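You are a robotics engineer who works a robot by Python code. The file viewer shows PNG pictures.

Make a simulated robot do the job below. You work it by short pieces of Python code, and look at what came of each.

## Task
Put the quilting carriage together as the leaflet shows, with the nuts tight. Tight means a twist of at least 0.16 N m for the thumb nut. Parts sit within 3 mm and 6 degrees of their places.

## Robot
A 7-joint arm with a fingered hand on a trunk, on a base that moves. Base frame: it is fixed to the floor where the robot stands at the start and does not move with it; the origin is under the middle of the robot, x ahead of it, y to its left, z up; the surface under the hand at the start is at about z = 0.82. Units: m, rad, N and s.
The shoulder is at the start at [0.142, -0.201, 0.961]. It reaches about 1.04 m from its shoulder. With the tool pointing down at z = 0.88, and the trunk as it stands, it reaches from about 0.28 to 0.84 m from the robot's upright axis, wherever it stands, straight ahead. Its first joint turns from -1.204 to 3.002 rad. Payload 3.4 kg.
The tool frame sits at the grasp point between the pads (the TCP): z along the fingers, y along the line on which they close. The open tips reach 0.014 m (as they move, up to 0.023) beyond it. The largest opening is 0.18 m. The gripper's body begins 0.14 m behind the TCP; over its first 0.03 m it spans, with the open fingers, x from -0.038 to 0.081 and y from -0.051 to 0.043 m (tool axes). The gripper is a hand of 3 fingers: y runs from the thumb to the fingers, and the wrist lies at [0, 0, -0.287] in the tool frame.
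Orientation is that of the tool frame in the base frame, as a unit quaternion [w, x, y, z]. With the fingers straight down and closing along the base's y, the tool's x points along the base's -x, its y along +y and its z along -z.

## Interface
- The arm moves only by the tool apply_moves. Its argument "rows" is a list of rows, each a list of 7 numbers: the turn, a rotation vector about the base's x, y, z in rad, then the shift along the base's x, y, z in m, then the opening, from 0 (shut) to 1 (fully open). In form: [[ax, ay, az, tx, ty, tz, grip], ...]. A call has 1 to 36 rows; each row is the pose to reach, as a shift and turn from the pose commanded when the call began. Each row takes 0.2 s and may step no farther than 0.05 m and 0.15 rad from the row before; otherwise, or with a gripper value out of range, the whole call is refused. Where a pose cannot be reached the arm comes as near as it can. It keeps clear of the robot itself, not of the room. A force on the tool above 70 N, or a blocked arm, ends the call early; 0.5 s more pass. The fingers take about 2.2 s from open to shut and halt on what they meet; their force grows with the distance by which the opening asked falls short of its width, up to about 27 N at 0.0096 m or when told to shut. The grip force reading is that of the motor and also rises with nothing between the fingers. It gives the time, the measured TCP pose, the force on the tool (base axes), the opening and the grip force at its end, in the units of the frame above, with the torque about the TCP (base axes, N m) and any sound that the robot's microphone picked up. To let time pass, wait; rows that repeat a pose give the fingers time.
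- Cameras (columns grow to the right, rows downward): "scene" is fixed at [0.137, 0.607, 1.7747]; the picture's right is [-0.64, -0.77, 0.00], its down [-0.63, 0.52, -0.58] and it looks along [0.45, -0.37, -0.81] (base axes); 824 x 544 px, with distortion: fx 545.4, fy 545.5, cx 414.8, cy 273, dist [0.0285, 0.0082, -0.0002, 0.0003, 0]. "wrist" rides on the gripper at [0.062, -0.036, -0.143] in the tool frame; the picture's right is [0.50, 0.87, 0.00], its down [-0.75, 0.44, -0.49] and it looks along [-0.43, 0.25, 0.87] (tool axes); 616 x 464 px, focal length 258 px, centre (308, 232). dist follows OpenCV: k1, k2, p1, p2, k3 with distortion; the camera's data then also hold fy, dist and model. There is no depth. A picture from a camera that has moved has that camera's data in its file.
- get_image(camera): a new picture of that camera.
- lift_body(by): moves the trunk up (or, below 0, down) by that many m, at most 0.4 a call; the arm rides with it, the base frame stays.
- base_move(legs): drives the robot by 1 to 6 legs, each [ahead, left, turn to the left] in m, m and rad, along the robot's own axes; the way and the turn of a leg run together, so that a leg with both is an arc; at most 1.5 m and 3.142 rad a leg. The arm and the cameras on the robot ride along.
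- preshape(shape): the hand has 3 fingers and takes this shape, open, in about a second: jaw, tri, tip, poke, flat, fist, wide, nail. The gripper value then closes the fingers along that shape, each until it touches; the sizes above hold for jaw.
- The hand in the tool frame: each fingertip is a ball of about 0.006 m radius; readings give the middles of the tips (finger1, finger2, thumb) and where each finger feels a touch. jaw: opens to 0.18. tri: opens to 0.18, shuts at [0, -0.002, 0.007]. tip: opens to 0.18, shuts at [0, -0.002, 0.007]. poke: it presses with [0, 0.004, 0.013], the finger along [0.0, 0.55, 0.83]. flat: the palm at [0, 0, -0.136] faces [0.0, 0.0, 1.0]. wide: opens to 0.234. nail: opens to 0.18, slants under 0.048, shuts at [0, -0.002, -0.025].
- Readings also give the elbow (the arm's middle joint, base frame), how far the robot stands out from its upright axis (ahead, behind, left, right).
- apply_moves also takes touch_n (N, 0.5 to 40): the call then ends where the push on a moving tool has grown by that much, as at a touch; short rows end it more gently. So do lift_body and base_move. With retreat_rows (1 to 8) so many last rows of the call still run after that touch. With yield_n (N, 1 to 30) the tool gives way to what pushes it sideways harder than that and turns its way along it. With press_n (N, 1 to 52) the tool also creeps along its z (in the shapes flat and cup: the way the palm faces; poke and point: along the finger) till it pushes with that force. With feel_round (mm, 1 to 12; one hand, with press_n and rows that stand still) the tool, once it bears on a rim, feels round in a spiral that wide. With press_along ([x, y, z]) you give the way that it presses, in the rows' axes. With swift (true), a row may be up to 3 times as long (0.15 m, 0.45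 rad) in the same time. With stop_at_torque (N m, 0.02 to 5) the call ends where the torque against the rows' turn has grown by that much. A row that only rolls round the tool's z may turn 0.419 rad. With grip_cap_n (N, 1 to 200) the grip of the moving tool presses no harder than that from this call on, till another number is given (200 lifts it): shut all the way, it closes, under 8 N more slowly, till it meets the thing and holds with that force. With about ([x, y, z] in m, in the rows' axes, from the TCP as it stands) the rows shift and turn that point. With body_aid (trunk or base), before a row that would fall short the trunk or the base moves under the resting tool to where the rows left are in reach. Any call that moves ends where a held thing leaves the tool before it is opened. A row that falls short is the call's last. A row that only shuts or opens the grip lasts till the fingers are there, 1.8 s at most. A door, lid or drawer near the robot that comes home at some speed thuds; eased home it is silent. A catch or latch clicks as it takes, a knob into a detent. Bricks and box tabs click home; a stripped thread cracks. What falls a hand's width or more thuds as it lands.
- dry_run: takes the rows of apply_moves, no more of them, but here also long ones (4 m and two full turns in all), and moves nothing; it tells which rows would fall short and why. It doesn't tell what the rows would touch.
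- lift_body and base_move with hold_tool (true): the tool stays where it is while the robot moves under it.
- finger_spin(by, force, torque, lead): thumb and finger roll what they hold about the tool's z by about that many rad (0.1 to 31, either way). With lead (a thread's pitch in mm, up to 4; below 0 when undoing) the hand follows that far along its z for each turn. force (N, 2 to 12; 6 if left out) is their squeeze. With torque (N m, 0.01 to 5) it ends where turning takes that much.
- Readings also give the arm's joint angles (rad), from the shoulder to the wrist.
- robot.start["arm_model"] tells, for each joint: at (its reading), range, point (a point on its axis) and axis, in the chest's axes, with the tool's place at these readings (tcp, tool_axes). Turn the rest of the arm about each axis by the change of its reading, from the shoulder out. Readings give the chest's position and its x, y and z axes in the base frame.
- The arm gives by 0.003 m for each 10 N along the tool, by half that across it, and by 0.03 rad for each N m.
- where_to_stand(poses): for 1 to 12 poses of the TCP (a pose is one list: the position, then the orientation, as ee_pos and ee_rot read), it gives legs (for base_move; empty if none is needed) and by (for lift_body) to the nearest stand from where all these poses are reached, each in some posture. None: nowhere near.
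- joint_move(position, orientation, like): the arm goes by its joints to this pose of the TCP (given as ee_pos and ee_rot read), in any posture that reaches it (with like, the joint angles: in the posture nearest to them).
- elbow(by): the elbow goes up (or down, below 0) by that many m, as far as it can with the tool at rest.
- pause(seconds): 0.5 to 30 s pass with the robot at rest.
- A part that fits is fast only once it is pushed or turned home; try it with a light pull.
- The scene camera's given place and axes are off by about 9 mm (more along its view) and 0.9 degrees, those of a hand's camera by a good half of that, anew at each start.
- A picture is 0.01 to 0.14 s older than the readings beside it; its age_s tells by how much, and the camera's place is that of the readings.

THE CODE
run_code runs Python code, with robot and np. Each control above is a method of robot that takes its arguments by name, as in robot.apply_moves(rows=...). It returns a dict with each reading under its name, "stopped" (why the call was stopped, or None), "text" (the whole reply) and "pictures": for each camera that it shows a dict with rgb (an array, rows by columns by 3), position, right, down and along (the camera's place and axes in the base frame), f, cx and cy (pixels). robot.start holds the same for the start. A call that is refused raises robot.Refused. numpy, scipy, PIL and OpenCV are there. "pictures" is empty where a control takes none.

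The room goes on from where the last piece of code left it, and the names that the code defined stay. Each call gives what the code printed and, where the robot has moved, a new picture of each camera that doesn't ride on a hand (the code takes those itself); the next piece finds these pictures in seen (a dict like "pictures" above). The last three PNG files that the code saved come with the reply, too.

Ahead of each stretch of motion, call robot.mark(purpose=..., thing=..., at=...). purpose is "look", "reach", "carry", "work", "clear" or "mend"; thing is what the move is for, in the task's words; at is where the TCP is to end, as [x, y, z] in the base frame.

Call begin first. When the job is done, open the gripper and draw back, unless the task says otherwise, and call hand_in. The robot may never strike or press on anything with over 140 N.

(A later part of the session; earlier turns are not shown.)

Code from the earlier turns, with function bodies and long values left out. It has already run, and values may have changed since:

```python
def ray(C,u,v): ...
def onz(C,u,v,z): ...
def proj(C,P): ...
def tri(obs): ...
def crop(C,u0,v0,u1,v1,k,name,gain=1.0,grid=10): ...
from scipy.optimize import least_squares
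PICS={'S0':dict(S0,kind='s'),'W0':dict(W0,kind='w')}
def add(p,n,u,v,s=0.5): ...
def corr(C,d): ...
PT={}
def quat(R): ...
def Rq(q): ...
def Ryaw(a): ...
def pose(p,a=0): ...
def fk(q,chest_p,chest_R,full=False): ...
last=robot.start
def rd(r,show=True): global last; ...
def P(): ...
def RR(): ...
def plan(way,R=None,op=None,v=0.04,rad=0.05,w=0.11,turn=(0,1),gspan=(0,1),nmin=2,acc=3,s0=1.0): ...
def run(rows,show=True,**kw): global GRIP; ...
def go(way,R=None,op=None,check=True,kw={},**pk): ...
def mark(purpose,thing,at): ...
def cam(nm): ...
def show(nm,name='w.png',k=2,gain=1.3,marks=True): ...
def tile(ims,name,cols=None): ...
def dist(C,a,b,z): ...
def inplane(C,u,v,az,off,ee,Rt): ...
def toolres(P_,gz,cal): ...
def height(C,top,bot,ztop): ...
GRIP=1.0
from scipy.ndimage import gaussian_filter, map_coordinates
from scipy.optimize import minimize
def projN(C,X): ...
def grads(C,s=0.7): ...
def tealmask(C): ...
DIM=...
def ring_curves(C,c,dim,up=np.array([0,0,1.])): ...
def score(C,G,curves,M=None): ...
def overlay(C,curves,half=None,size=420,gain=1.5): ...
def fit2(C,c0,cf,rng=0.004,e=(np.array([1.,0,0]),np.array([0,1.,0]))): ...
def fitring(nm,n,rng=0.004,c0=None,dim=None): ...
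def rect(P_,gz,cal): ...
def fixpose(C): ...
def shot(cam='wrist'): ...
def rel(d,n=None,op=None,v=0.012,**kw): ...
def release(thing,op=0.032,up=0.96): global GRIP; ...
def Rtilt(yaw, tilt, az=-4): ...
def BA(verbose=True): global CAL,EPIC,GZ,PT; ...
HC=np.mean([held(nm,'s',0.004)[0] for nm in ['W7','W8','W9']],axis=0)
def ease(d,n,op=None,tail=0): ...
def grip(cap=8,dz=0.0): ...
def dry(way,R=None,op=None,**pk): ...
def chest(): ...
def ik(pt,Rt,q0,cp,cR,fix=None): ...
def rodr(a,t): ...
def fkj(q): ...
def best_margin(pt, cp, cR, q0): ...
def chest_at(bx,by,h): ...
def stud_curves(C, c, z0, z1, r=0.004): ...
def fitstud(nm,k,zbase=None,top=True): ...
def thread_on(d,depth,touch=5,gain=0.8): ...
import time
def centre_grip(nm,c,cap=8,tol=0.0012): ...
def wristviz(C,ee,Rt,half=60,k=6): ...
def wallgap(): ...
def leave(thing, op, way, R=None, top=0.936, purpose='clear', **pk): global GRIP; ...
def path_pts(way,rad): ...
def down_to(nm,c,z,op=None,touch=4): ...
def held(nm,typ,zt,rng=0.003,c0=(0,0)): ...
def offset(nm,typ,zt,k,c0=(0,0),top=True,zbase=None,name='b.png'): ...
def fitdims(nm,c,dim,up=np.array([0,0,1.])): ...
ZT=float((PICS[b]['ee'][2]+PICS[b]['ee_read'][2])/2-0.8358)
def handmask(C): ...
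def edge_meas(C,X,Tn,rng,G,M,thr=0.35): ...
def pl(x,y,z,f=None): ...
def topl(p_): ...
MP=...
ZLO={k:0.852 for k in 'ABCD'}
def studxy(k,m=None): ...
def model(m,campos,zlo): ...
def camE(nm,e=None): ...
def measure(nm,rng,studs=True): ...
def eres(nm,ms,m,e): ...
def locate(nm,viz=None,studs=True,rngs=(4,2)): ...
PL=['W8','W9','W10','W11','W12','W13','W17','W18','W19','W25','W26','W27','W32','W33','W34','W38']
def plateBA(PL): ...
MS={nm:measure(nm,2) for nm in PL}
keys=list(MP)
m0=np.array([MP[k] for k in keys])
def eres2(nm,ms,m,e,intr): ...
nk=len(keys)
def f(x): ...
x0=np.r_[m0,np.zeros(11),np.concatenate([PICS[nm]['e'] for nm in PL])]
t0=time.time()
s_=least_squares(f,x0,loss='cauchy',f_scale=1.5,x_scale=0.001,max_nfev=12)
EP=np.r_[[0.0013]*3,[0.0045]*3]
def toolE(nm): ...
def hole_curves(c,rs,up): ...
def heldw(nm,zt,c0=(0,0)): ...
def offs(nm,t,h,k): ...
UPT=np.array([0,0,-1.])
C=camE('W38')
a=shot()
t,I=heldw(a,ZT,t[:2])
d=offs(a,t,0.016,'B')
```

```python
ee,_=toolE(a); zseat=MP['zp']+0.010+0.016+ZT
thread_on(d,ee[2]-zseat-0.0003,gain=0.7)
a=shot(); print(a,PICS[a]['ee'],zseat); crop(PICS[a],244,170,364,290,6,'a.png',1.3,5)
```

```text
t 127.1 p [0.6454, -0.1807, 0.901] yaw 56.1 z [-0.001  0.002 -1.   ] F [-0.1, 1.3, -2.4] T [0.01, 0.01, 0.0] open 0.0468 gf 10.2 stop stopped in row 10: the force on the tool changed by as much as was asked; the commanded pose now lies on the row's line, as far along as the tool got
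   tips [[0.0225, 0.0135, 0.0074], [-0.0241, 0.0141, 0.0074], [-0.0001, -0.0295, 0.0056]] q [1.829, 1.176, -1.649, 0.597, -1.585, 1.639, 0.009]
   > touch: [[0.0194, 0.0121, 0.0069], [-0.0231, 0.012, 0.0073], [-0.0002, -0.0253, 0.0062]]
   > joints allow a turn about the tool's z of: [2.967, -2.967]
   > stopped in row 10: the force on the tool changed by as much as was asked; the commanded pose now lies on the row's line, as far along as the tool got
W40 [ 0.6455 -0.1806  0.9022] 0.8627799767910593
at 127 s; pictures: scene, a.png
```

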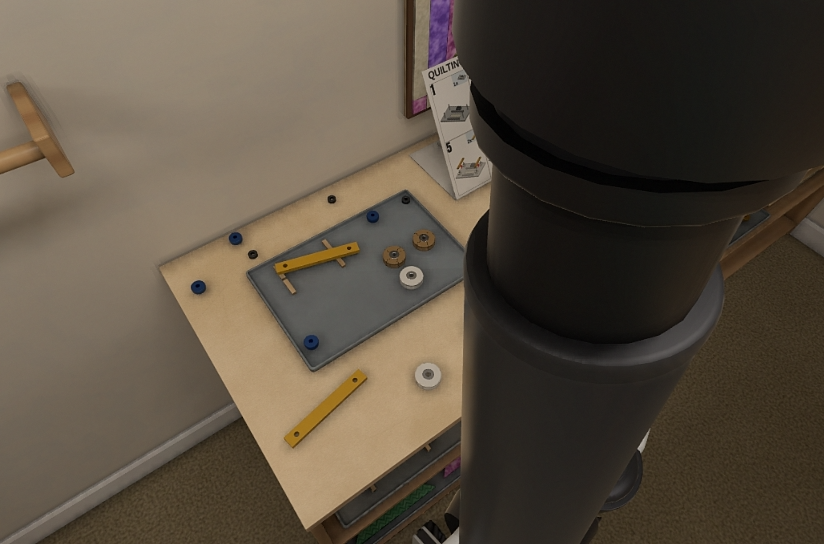

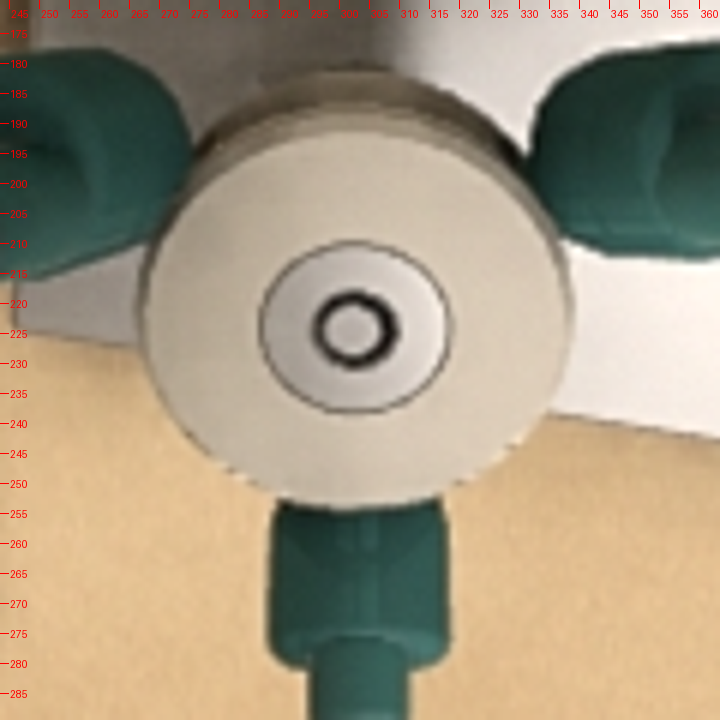

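```python
def slide(depth,dxy=(0,0),touch=8,step=0.005):
    n=max(1,int(np.ceil(depth/step))); return run([[0,0,0,float(dxy[0]),float(dxy[1]),float(-depth*(i+1)/n),GRIP] for i in range(n)],touch_n=touch)
slide((P()[2]+PICS[a]['ee'][2])/2-zseat,(0.0006,0.0003))
a=shot(); print(a,PICS[a]['ee'],zseat); crop(PICS[a],244,170,364,290,6,'a.png',1.3,5)
```

```text
t 129.2 p [0.6461, -0.1815, 0.8641] yaw 56.1 z [-0.001  0.002 -1.   ] F [-0.2, 1.0, 4.8] T [0.02, -0.01, 0.0] open 0.0469 gf 10.2 stop None
   tips [[0.0238, 0.0139, 0.0072], [-0.0241, 0.0141, 0.0074], [-0.0001, -0.0295, 0.0056]] q [1.74, 1.183, -1.639, 0.606, -1.546, 1.571, 0.012]
   > touch: [[0.02, 0.0123, 0.0069], [-0.0226, 0.0122, 0.0067], [-0.0011, -0.0246, 0.0064]]
   > joints allow a turn about the tool's z of: [2.967, -2.967]
W41 [ 0.6456 -0.1805  0.8655] 0.8627799767910593
at 129 s; pictures: scene, a.png
```

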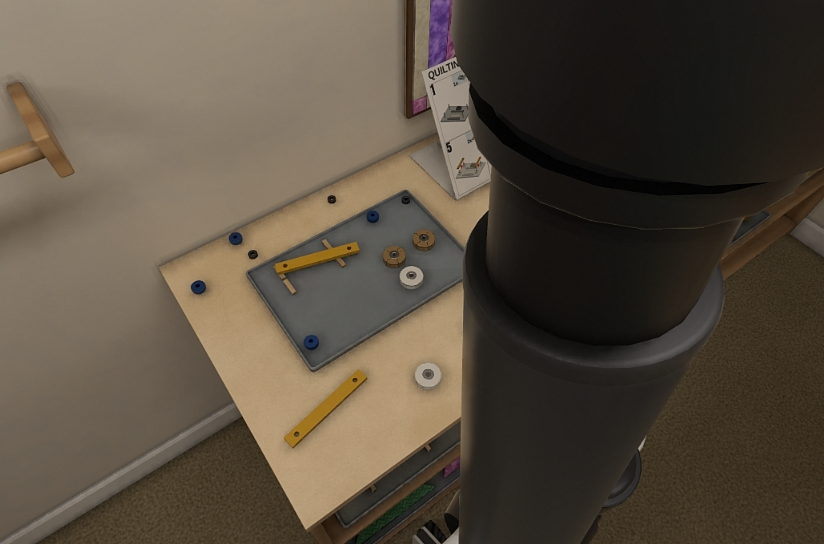

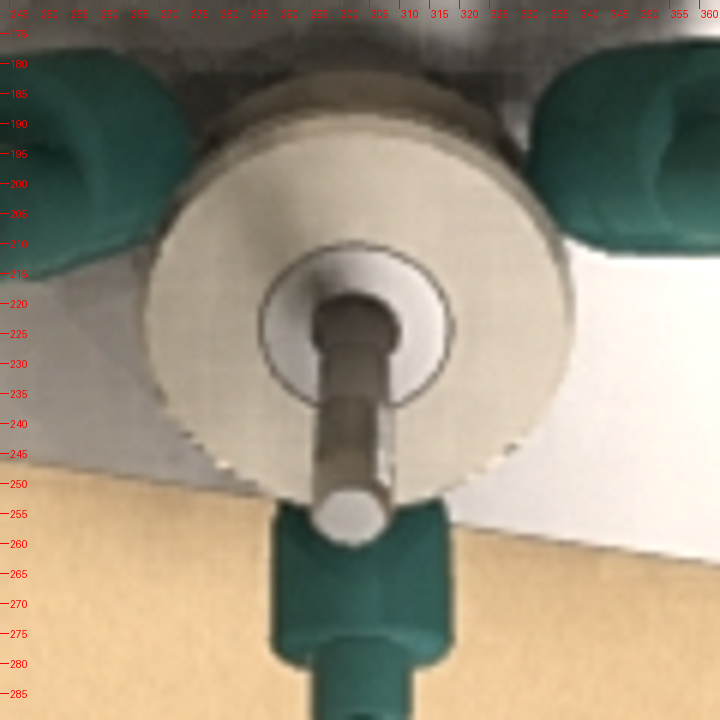

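```python
ZSP=0.848
release('white wheel',op=0.062,up=0.932)
s=PT['w2']; mark('reach','white wheel',[*s[:2],0.8355])
go([[0.56,0.06,0.935],[s[0]+0.02,s[1]-0.04,0.90],[s[0]+0.001,s[1],0.875]],Rtilt(56,0),op=0.064,rad=0.1,acc=4,v=0.04)
def pick(n,z,op,cap,typ,ztop,tol=0.0012):
    a=shot(); c,uv,I=fitring(a,n,0.005); add(a,n,*uv,0.4)
    down_to(a,c,z,op=op)
    b=shot(); c2,uv,I2=fitring(b,n,c0=c); tt=PICS[b]['R'].T@(c2-PICS[b]['ee']); print('off centre',np.round((tt-HC)[:2]*1000,1))
    zt=float((PICS[b]['ee'][2]+PICS[b]['ee_read'][2])/2-ztop)
    centre_grip(b,c2,cap=cap,tol=tol)
    b=shot(); t,I3=held(b,typ,zt); tile([I,I2,I3],'a.png'); return t,zt
t,ZT=pick('w2',0.8358,0.062,10,'w',0.8358)
assert 0.042<last['opening']<0.051
T=studxy('A'); mark('carry','white wheel',[*T,0.864]); p=P()
H=T-(Rtilt(56,0)@t)[:2]
go([p+[0.002,-0.002,0.05],[0.50,0.05,0.94],[H[0],H[1]+0.04,0.945],[H[0],H[1],0.94]],Rtilt(56,0),rad=[0.03,0.1],acc=4,v=0.038)
def over(k,typ,zt,c0,viz='b.png',e0=None):
    a=shot(); PICS[a]['hold']={'w':44,'n':28}.get(typ,22)
    if e0 is not None: PICS[a]['e']=np.array(e0)
    o=locate(a,viz); print(np.round(o[0]*1000,1),o[1:])
    t,I=heldw(a,zt,c0[:2]) if typ=='w' else held(a,typ,zt,c0=c0[:2])
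    I.save('c.png'); return a,t,offs(a,t,DIM[typ][2],k)
a,t,d=over('A','w',ZT,t)
```

```text
t 132.4 p [0.6463, -0.1796, 0.9306] yaw 56.1 z [-0.001  0.002 -1.   ] F [-0.1, -0.9, 0.2] T [0.01, 0.0, 0.0] open 0.062 gf 0.0 stop None
   tips [[0.032, 0.0178, 0.006], [-0.0317, 0.018, 0.0065], [-0.0001, -0.0388, 0.0071]] q [1.883, 1.164, -1.634, 0.579, -1.628, 1.693, 0.002]
   > joints allow a turn about the tool's z of: [2.967, -2.967]
t 136.8 p [0.4526, 0.289, 0.8754] yaw 56.1 z [-0.001  0.002 -1.   ] F [-0.3, -0.1, 0.6] T [-0.01, 0.0, 0.03] open 0.0636 gf 0.0 stop None
   tips [[0.0328, 0.0186, 0.0069], [-0.0322, 0.0191, 0.0069], [-0.0001, -0.0388, 0.0071]] q [1.677, 1.29, -1.508, 2.299, -1.541, 1.614, 1.6]
   > joints allow a turn about the tool's z of: [1.396, -4.538]
W42 w2 [0.4508 0.2889 0.8358] d [-0.2 -1.5] px [307.4 200.1]
down by [-0.0024 -0.0007 -0.0387]
t 138.8 p [0.4505, 0.2869, 0.8361] yaw 56.1 z [-0.001  0.002 -1.   ] F [-0.1, 0.4, -0.8] T [-0.03, 0.0, -0.02] open 0.0628 gf 0.1 stop None
   tips [[0.0328, 0.0186, 0.0069], [-0.0322, 0.0191, 0.0069], [-0.0001, -0.0388, 0.0071]] q [1.6, 1.297, -1.543, 2.306, -1.632, 1.546, 1.6]
   > joints allow a turn about the tool's z of: [1.396, -4.538]
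W43 w2 [0.449  0.2902 0.8358] d [-1.9  1.3] px [304.7 224.3]
off centre [-0.4  0.8]
t 140.1 p [0.4504, 0.287, 0.8361] yaw 56.1 z [-0.001  0.002 -1.   ] F [-0.1, 0.5, -0.1] T [-0.01, 0.01, -0.02] open 0.0444 gf 10.6 stop None
   tips [[0.0249, 0.0152, 0.0081], [-0.025, 0.0154, 0.0072], [-0.0007, -0.0276, 0.0069]] q [1.6, 1.297, -1.545, 2.306, -1.63, 1.546, 1.6]
   > mean force: [-0.1, 0.02, 0.06]
   > touch: [[0.0206, 0.0143, 0.0071], [-0.0223, 0.0147, 0.0065], [0.0, -0.0237, 0.0072]]
   > joints allow a turn about the tool's z of: [1.396, -4.538]
W44 held top centre, tool [-1.14  2.22 -0.35] px [305.4 224.3]
t 144.0 p [0.5141, -0.1445, 0.9405] yaw 56.1 z [ 0.004  0.    -1.   ] F [-0.8, 0.1, -0.6] T [-0.05, 0.04, -0.01] open 0.0444 gf 9.3 stop None
   tips [[0.0249, 0.0152, 0.0081], [-0.025, 0.0154, 0.0072], [0.0002, -0.0253, 0.0073]] q [1.593, 1.599, -1.241, 1.255, -1.648, 1.789, 0.237]
   > touch: [[0.0205, 0.014, 0.0063], [-0.0215, 0.014, 0.0071], [-0.0002, -0.0236, 0.0075]]
   > joints allow a turn about the tool's z of: [2.793, -3.142]
[-2.2  2.4  0.   4.9  4.3  4.6] (163, 0.12511706774553943, {'ef': 37, 'en': 34, 'el': 30, 'l0': 17, 'l1': 14, 'l2': 16})
W45 held hole, tool [-1.81  2.88 -0.35] px [305.8 225.5]
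W45 stud A offset mm [ -1.1   -2.78 -21.93] tool z [-0.0024 -0.0041 -1.    ]
at 144 s; pictures: scene, a.png, b.png, c.png
```

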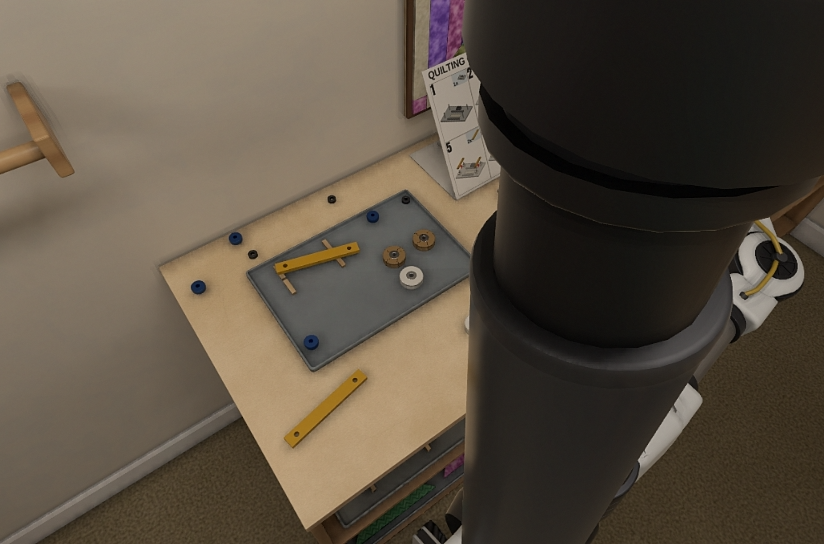

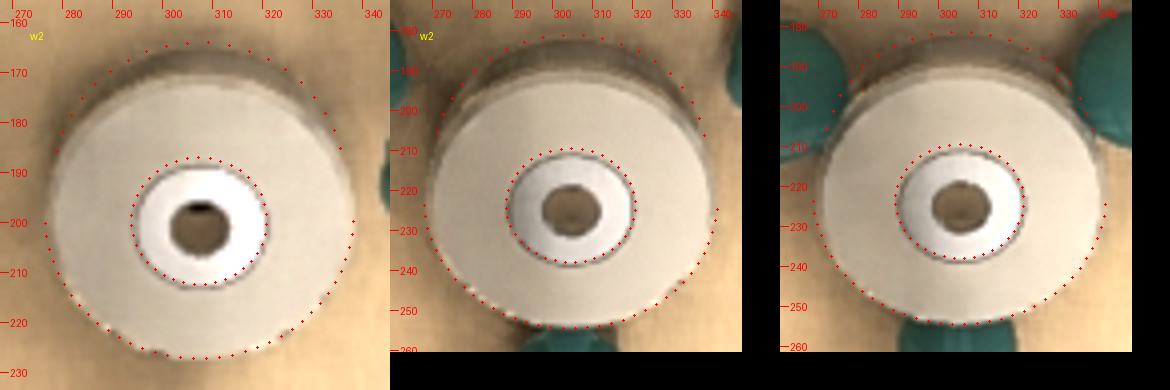

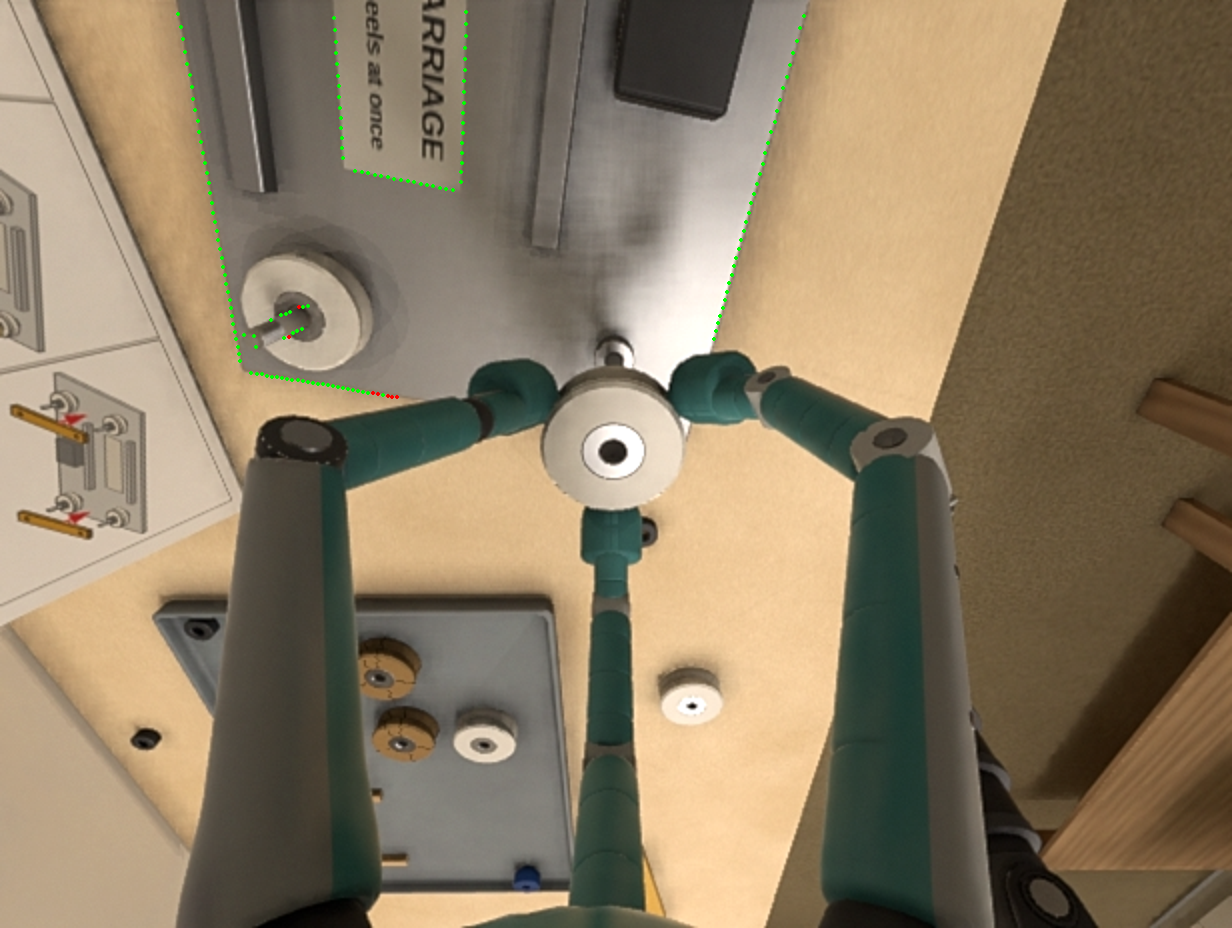

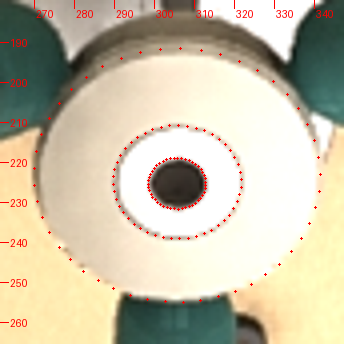

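```python
ZLO['B']=0.868
for nm in ['W40','W41']:
    PICS[nm]['hold']=44; PICS[nm]['e']=PICS['W39']['e'].copy(); locate(nm); t_,_=heldw(nm,-0.0001,(-0.002,0.0005)); offs(nm,t_,0.016,'B')
DIM['w']=(0.0243,0.0106,0.016)
def put(k,typ,zt,t,d,a,zseat,touch=7):
    run(ease([d[0]*0.8,d[1]*0.8,d[2]+0.005],max(2,int(abs(d[2])/0.007))))
    a,t,d=over(k,typ,zt,t,e0=PICS[a]['e'])
    if np.linalg.norm(d[:2])>0.0025: print('too far off; not lowered'); return a,t,d
    ee,_=toolE(a); thread_on(d,ee[2]-zseat,touch=touch,gain=0.8)
    a=shot(); print(a,PICS[a]['ee'],'seat',zseat); crop(PICS[a],244,170,364,290,6,'a.png',1.3,5); return a,t,d
a,t,d=put('A','w',ZT,t,d,a,ZSP+0.016+ZT+0.0002)
```

```text
W40 held hole, tool [-2.34  0.88 -0.1 ] px [302.9 224.6]
W40 stud B offset mm [-0.01 -0.16 17.42] tool z [-0.0093  0.0084 -0.9999]
W41 held hole, tool [-2.37  0.78 -0.1 ] px [302.7 224.6]
W41 stud B offset mm [-0.15 -0.39 54.47] tool z [-0.0074  0.0087 -0.9999]
t 144.9 p [0.5126, -0.1469, 0.9236] yaw 55.9 z [ 0.004  0.    -1.   ] F [0.5, 0.3, -0.5] T [-0.01, 0.04, 0.02] open 0.0444 gf 9.8 stop None
   tips [[0.0249, 0.0152, 0.0081], [-0.025, 0.0154, 0.0072], [0.0002, -0.0253, 0.0073]] q [1.564, 1.609, -1.262, 1.262, -1.627, 1.738, 0.237]
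   > touch: [[0.0211, 0.014, 0.0065], [-0.0219, 0.0139, 0.0069], [-0.0003, -0.0235, 0.0072]]
   > joints allow a turn about the tool's z of: [2.793, -3.142]
[-0.2  2.8 -0.2  3.8  2.   2.8] (155, 0.1526012205331591, {'ef': 36, 'en': 32, 'el': 15, 'l0': 16, 'l1': 14, 'l2': 16})
W46 held hole, tool [-1.81  2.88 -0.35] px [305.8 225.5]
W46 stud A offset mm [-0.04 -0.34 -6.11] tool z [ 0.0024 -0.0051 -1.    ]
t 148.1 p [0.5135, -0.1459, 0.8648] yaw 56.0 z [ 0.006  0.001 -1.   ] F [0.9, 0.1, 3.0] T [0.02, 0.02, 0.0] open 0.0453 gf 9.8 stop None
   tips [[0.0242, 0.0158, 0.0065], [-0.0256, 0.0161, 0.0065], [0.0002, -0.0253, 0.0073]] q [1.466, 1.625, -1.339, 1.278, -1.566, 1.576, 0.243]
   > touch: [[0.0207, 0.0137, 0.0067], [-0.0226, 0.0142, 0.0064], [0.0, -0.0217, 0.0073]]
   > joints allow a turn about the tool's z of: [2.793, -3.142]
W47 [ 0.5127 -0.147   0.8645] seat 0.8638454369440195
at 148 s; pictures: scene, b.png, c.png, a.png
```

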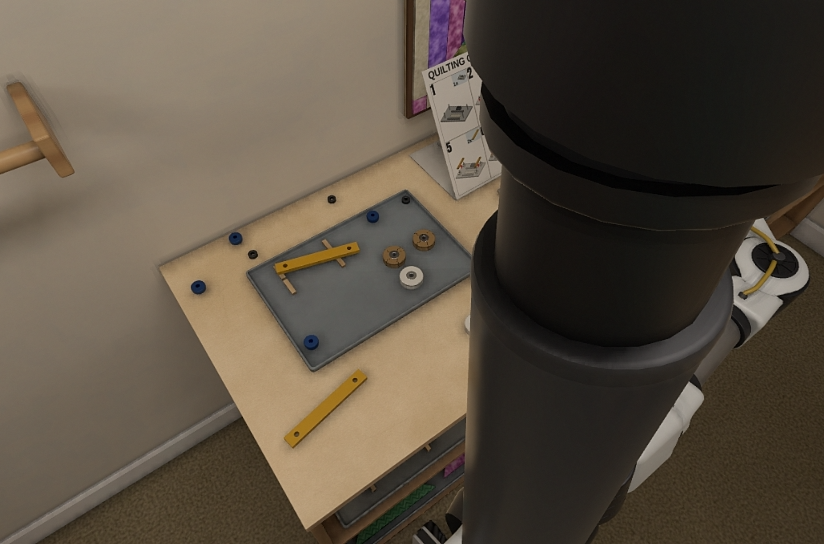

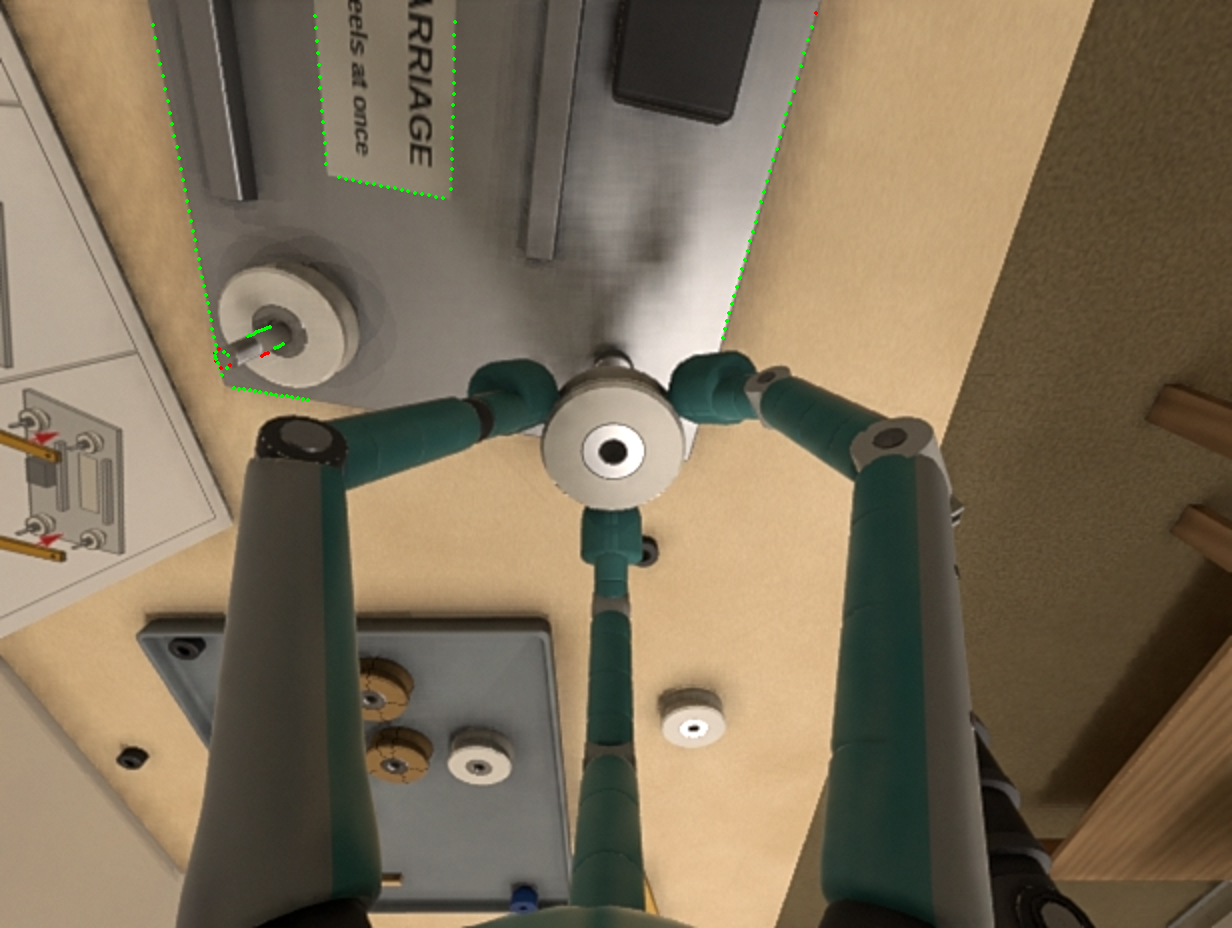

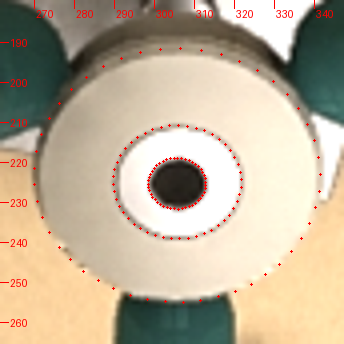

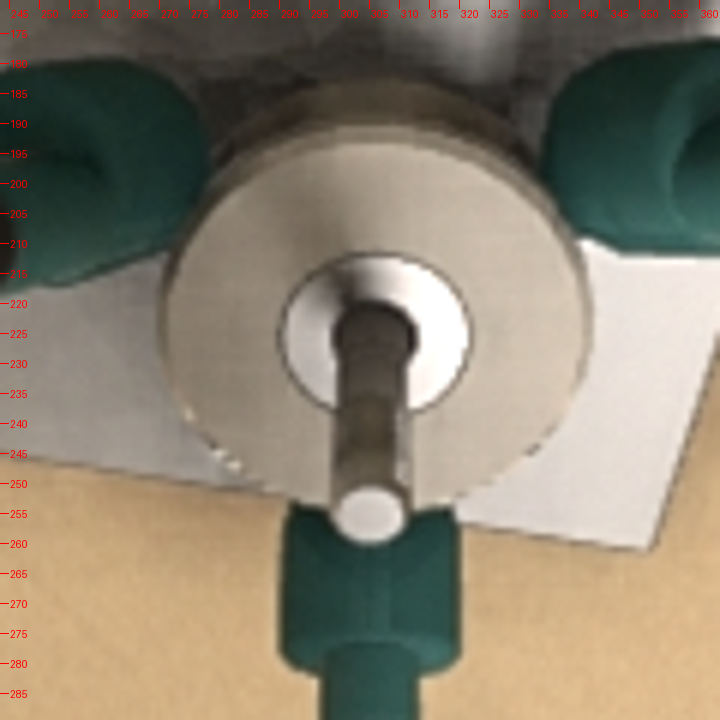

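```python
ZLO['A']=0.868
release('white wheel',op=0.062,up=0.932)
s=PT['w1']; mark('reach','white wheel',[*s[:2],0.8355])
go([[0.50,-0.03,0.935],[s[0]+0.005,s[1]-0.03,0.895],[s[0],s[1],0.875]],Rtilt(56,0),op=0.064,rad=0.06,acc=4,v=0.04)
t,ZT=pick('w1',0.8358,0.062,10,'w',0.8358)
assert 0.042<last['opening']<0.051
T=studxy('D'); mark('carry','white wheel',[*T,0.864]); p=P()
H=T-(Rtilt(56,0)@t)[:2]
go([p+[0,-0.002,0.05],[0.475,0.0,0.95]],Rtilt(56,0),rad=0.04,v=0.038)
print(last['robot x, y, heading'])
```

```text
t 150.6 p [0.5119, -0.1465, 0.9291] yaw 56.1 z [ 0.007 -0.001 -1.   ] F [0.1, 0.3, 0.3] T [-0.03, 0.02, -0.03] open 0.0627 gf 0.1 stop None
   tips [[0.0322, 0.0191, 0.0069], [-0.0317, 0.0199, 0.0074], [-0.0001, -0.0378, 0.0076]] q [1.529, 1.607, -1.211, 1.258, -1.632, 1.754, 0.236]
   > joints allow a turn about the tool's z of: [2.793, -3.142]
t 153.3 p [0.4736, 0.1423, 0.8758] yaw 55.9 z [ 0.002 -0.004 -1.   ] F [0.6, 0.0, -0.2] T [0.02, 0.0, 0.01] open 0.064 gf 0.0 stop None
   tips [[0.0329, 0.0188, 0.0067], [-0.0332, 0.0187, 0.0069], [-0.0008, -0.0389, 0.0074]] q [1.382, 1.602, -1.199, 2.098, -1.541, 1.62, 1.087]
   > joints allow a turn about the tool's z of: [1.92, -4.014]
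W48 w1 [0.4706 0.1439 0.8357] d [-1.5  1. ] px [305.5 200.2]
down by [-0.0008  0.0001 -0.0401]
t 155.6 p [0.4724, 0.1409, 0.836] yaw 55.9 z [ 0.002 -0.004 -1.   ] F [-0.3, -0.3, -1.3] T [0.01, 0.02, 0.02] open 0.0613 gf 0.1 stop None
   tips [[0.0322, 0.0189, 0.0065], [-0.0322, 0.0181, 0.0065], [0.0001, -0.0378, 0.0087]] q [1.316, 1.606, -1.248, 2.098, -1.595, 1.518, 1.086]
   > joints allow a turn about the tool's z of: [1.92, -4.014]
W49 w1 [0.4713 0.1427 0.8357] d [ 0.7 -1.2] px [303.6 222.4]
off centre [ 0.1 -0.3]
t 157.0 p [0.4718, 0.1419, 0.8348] yaw 55.9 z [ 0.001 -0.002 -1.   ] F [-0.9, -0.4, -0.6] T [-0.01, -0.02, 0.0] open 0.0472 gf 9.7 stop None
   tips [[0.0253, 0.0143, 0.0072], [-0.0248, 0.0137, 0.007], [-0.0005, -0.0274, 0.0067]] q [1.314, 1.606, -1.25, 2.1, -1.595, 1.517, 1.087]
   > mean force: [-0.01, 0.01, 0.2]
   > touch: [[0.0223, 0.013, 0.0068], [-0.0201, 0.0132, 0.007], [0.0, -0.0234, 0.0063]]
   > joints allow a turn about the tool's z of: [1.92, -4.014]
W50 held top centre, tool [-0.5   1.15 -0.01] px [304.6 222.6]
t 159.2 p [0.4735, 0.0019, 0.9518] yaw 55.9 z [ 0.001 -0.002 -1.   ] F [0.4, 0.0, 0.1] T [0.02, 0.02, -0.01] open 0.0469 gf 9.6 stop None
   tips [[0.0253, 0.0143, 0.0072], [-0.0238, 0.0156, 0.0069], [-0.0002, -0.0274, 0.0058]] q [1.459, 1.719, -1.11, 1.773, -1.496, 1.785, 0.66]
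   > touch: [[0.0221, 0.0127, 0.0065], [-0.021, 0.0125, 0.0073], [-0.0008, -0.0239, 0.0063]]
   > joints allow a turn about the tool's z of: [2.269, -3.491]
[0.0999, 0.5413, -0.005]
at 159 s; pictures: scene, a.png
```

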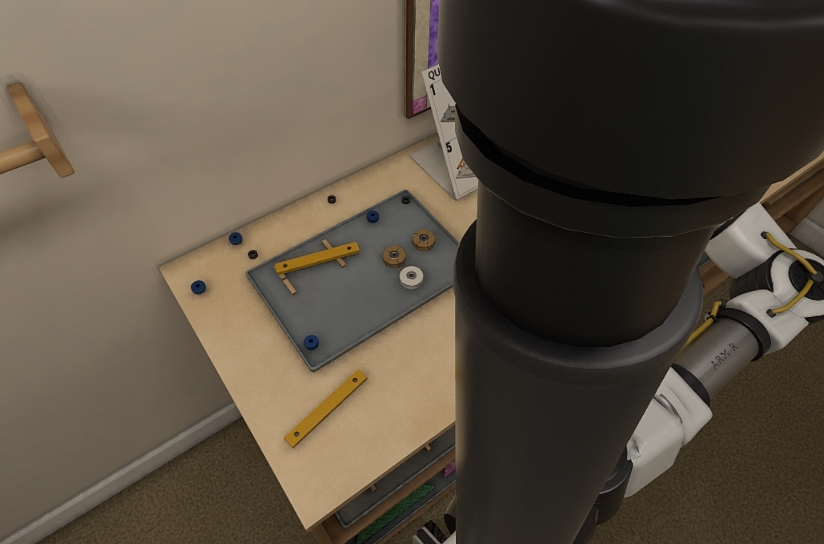

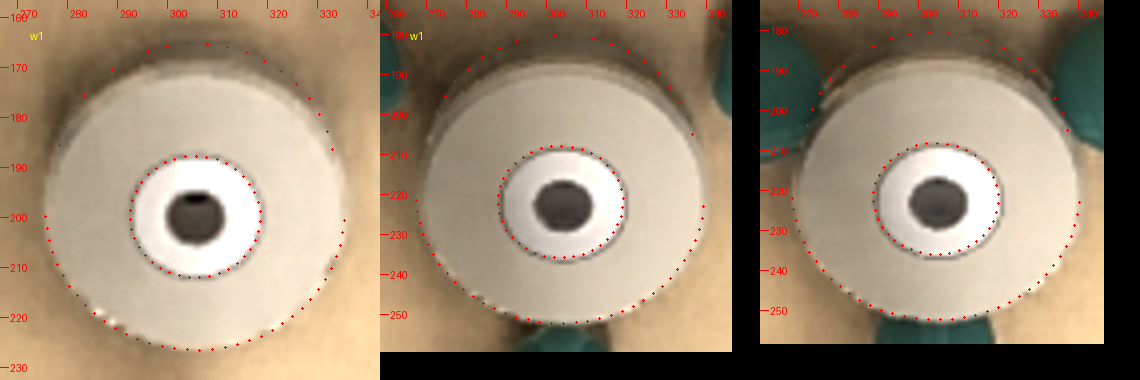

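```python
def stand(x,y):
    bx,by,hd=last['robot x, y, heading']; dx,dy=x-bx,y-by
    rd(robot.base_move(legs=[[float(dx*np.cos(hd)+dy*np.sin(hd)),float(-dx*np.sin(hd)+dy*np.cos(hd)),0.0]])); print('base',last['robot x, y, heading'],last['stands out'])
stand(0.066,0.2)
go([[H[0],H[1],0.94]],Rtilt(56,0),acc=3,v=0.025)
a,t,d=over('D','w',ZT,t)
```

```text
t 161.7 p [0.4404, -0.3309, 0.9523] yaw 55.9 z [ 0.002 -0.004 -1.   ] F [0.3, 0.0, -0.3] T [-0.02, 0.05, -0.02] open 0.0463 gf 10.3 stop None
   tips [[0.0253, 0.0143, 0.0072], [-0.0253, 0.0138, 0.0064], [0.0002, -0.0278, 0.0068]] q [1.461, 1.714, -1.103, 1.782, -1.497, 1.794, 0.674]
   > touch: [[0.0221, 0.0143, 0.0074], [-0.0211, 0.0129, 0.007], [0.0005, -0.0247, 0.0061]]
base [0.0672, 0.2009, -0.004] [0.447, 0.274, 0.261, 0.669]
t 164.2 p [0.4453, -0.4082, 0.9408] yaw 55.9 z [-0.002 -0.001 -1.   ] F [0.3, -0.1, -0.3] T [-0.01, 0.02, 0.01] open 0.0463 gf 9.9 stop None
   tips [[0.0253, 0.0143, 0.0072], [-0.0253, 0.0138, 0.0064], [0.0002, -0.0278, 0.0068]] q [1.415, 1.73, -1.108, 1.576, -1.532, 1.756, 0.452]
   > touch: [[0.0217, 0.014, 0.0071], [-0.0209, 0.013, 0.0074], [-0.0001, -0.0243, 0.0077]]
   > joints allow a turn about the tool's z of: [2.443, -3.316]
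[ 0.4  1.3 -0.6 -0.1  0.8 -0.3] (136, 0.027915067388763794, {'ef': 25, 'en': 12, 'el': 34, 'l0': 35, 'l2': 8})
W51 held hole, tool [-1.32  2.24 -0.01] px [305.4 224.3]
W51 stud D offset mm [  0.46   1.72 -23.1 ] tool z [-0.0013  0.0008 -1.    ]
at 164 s; pictures: scene, b.png, c.png
```

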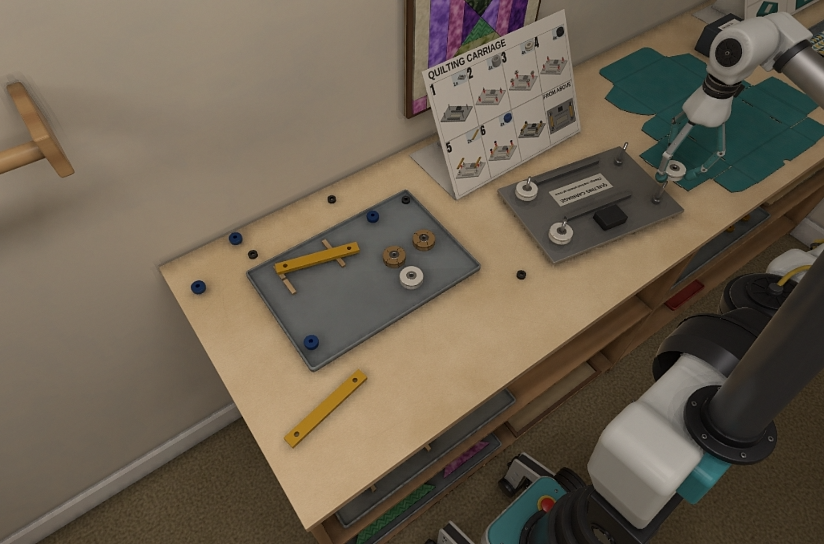

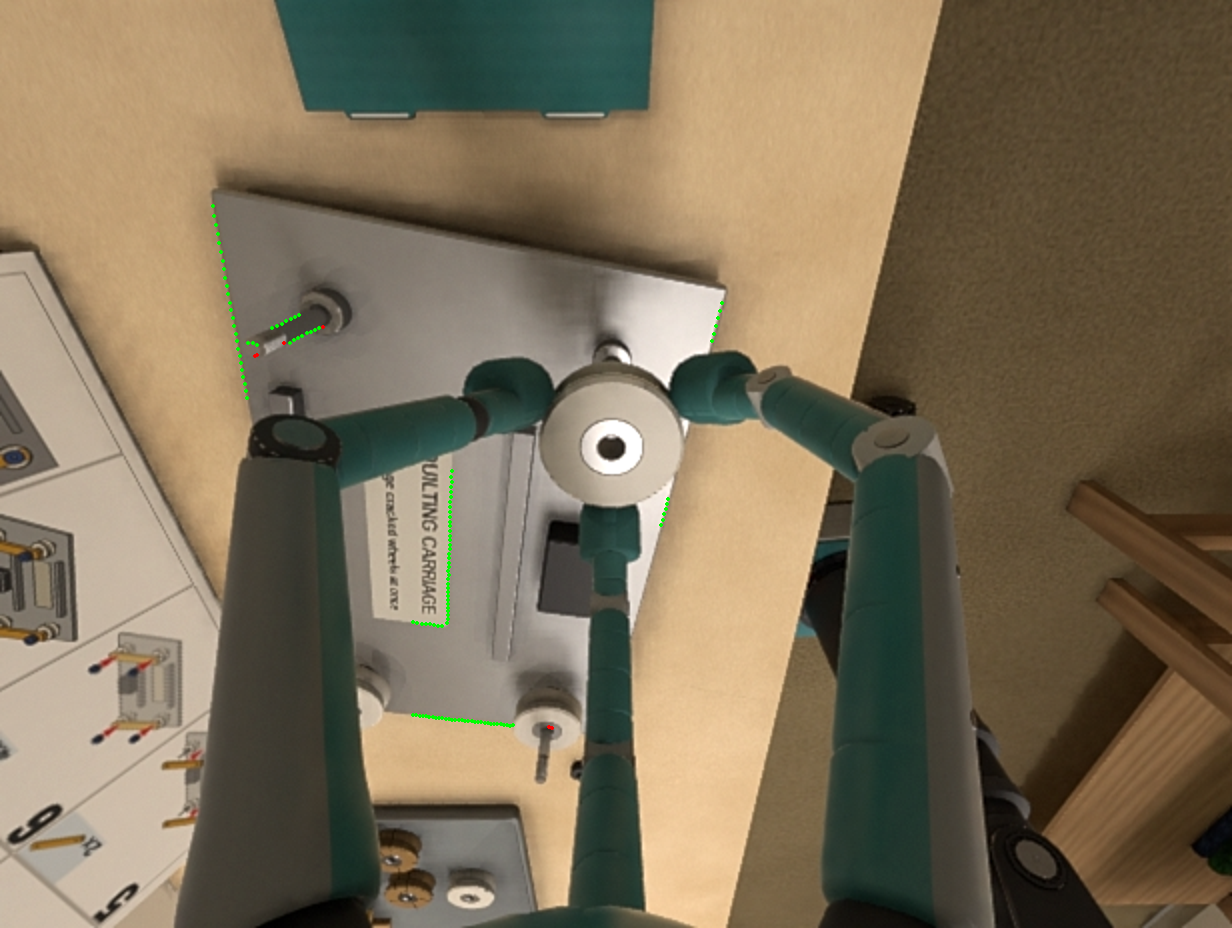

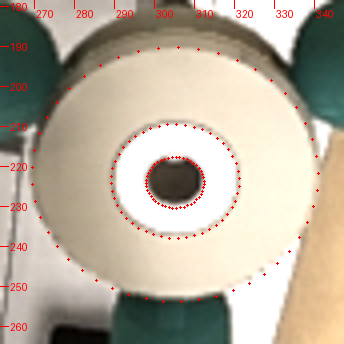

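```python
def heldw(nm,zt,c0=(0,0),r0=0.0048):
    C=cam(nm); ee,Rt=PICS[nm]['ee'],PICS[nm]['R']; up=Rt@UPT; G=grads(C)
    c=fit2(C,ee+Rt@np.array([*c0,zt]),lambda c:hole_curves(c,(r0,),up),0.002,e=(Rt[:,0],Rt[:,1]))
    def sc(x):
        X=hole_curves(c+Rt[:,0]*x[0]+Rt[:,1]*x[1],(x[2],),up)[0]; uv=projN(C,X); n=uv-uv.mean(0); n/=np.linalg.norm(n,axis=1)[:,None]; co=[uv[:,1],uv[:,0]]
        return -sum(np.sum(map_coordinates(G[0][j],co,order=3)*n[:,0]+map_coordinates(G[1][j],co,order=3)*n[:,1]) for j in (1,))
    x0=np.array([0,0,r0]); x=minimize(sc,x0,method='Nelder-Mead',options=dict(xatol=1e-5,initial_simplex=np.vstack([x0,x0+np.eye(3)*2e-4]))).x
    c=c+Rt[:,0]*x[0]+Rt[:,1]*x[1]; t=Rt.T@(c-ee); print(nm,'held hole, tool',np.round(t*1000,2),'r',round(x[2],4),'px',proj(C,c).round(1))
    return t,overlay(C,hole_curves(c,(x[2],0.0109,0.0243),up))
t,I=heldw(a,ZT,t[:2]); d=offs(a,t,0.016,'D')
a,t,d=put('D','w',ZT,t,d,a,ZSP+0.016+ZT+0.0006)
```

```text
W51 held hole, tool [-0.87  1.92 -0.01] r 0.0047 px [305.3 223.6]
W51 stud D offset mm [  0.44   2.27 -23.09] tool z [-0.0013  0.0008 -1.    ]
t 165.3 p [0.4479, -0.4064, 0.9224] yaw 55.9 z [-0.002 -0.001 -1.   ] F [0.2, -0.1, -1.7] T [-0.02, 0.01, 0.01] open 0.0463 gf 9.9 stop None
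   tips [[0.0253, 0.0143, 0.0072], [-0.0253, 0.0138, 0.0064], [0.0002, -0.0278, 0.0068]] q [1.389, 1.737, -1.14, 1.59, -1.525, 1.7, 0.457]
   > touch: [[0.0219, 0.0141, 0.0064], [-0.0209, 0.0133, 0.0072], [-0.0006, -0.0246, 0.0068]]
   > joints allow a turn about the tool's z of: [2.443, -3.316]
[-0.   0.5 -1.4 -0.5  3.3 -0.8] (146, 0.08732752310835507, {'ef': 24, 'en': 19, 'el': 36, 'l0': 37, 'l2': 6})
W52 held hole, tool [-0.85  1.95 -0.01] r 0.0047 px [305.3 223.6]
W52 stud D offset mm [-1.06 -0.02 -4.7 ] tool z [-0.0033  0.0013 -1.    ]
t 168.6 p [0.4456, -0.4046, 0.865] yaw 55.9 z [-0.002 -0.001 -1.   ] F [0.4, 0.1, 3.5] T [-0.02, -0.01, 0.02] open 0.0468 gf 9.9 stop None
   tips [[0.0251, 0.0147, 0.0051], [-0.0253, 0.0138, 0.0064], [0.0002, -0.0278, 0.0068]] q [1.318, 1.754, -1.236, 1.611, -1.511, 1.532, 0.459]
   > touch: [[0.0213, 0.0134, 0.0066], [-0.021, 0.0132, 0.0071], [0.0, -0.0243, 0.0074]]
   > joints allow a turn about the tool's z of: [2.443, -3.316]
W53 [ 0.4449 -0.4065  0.8653] seat 0.864589188380947
at 169 s; pictures: scene, b.png, c.png, a.png
```

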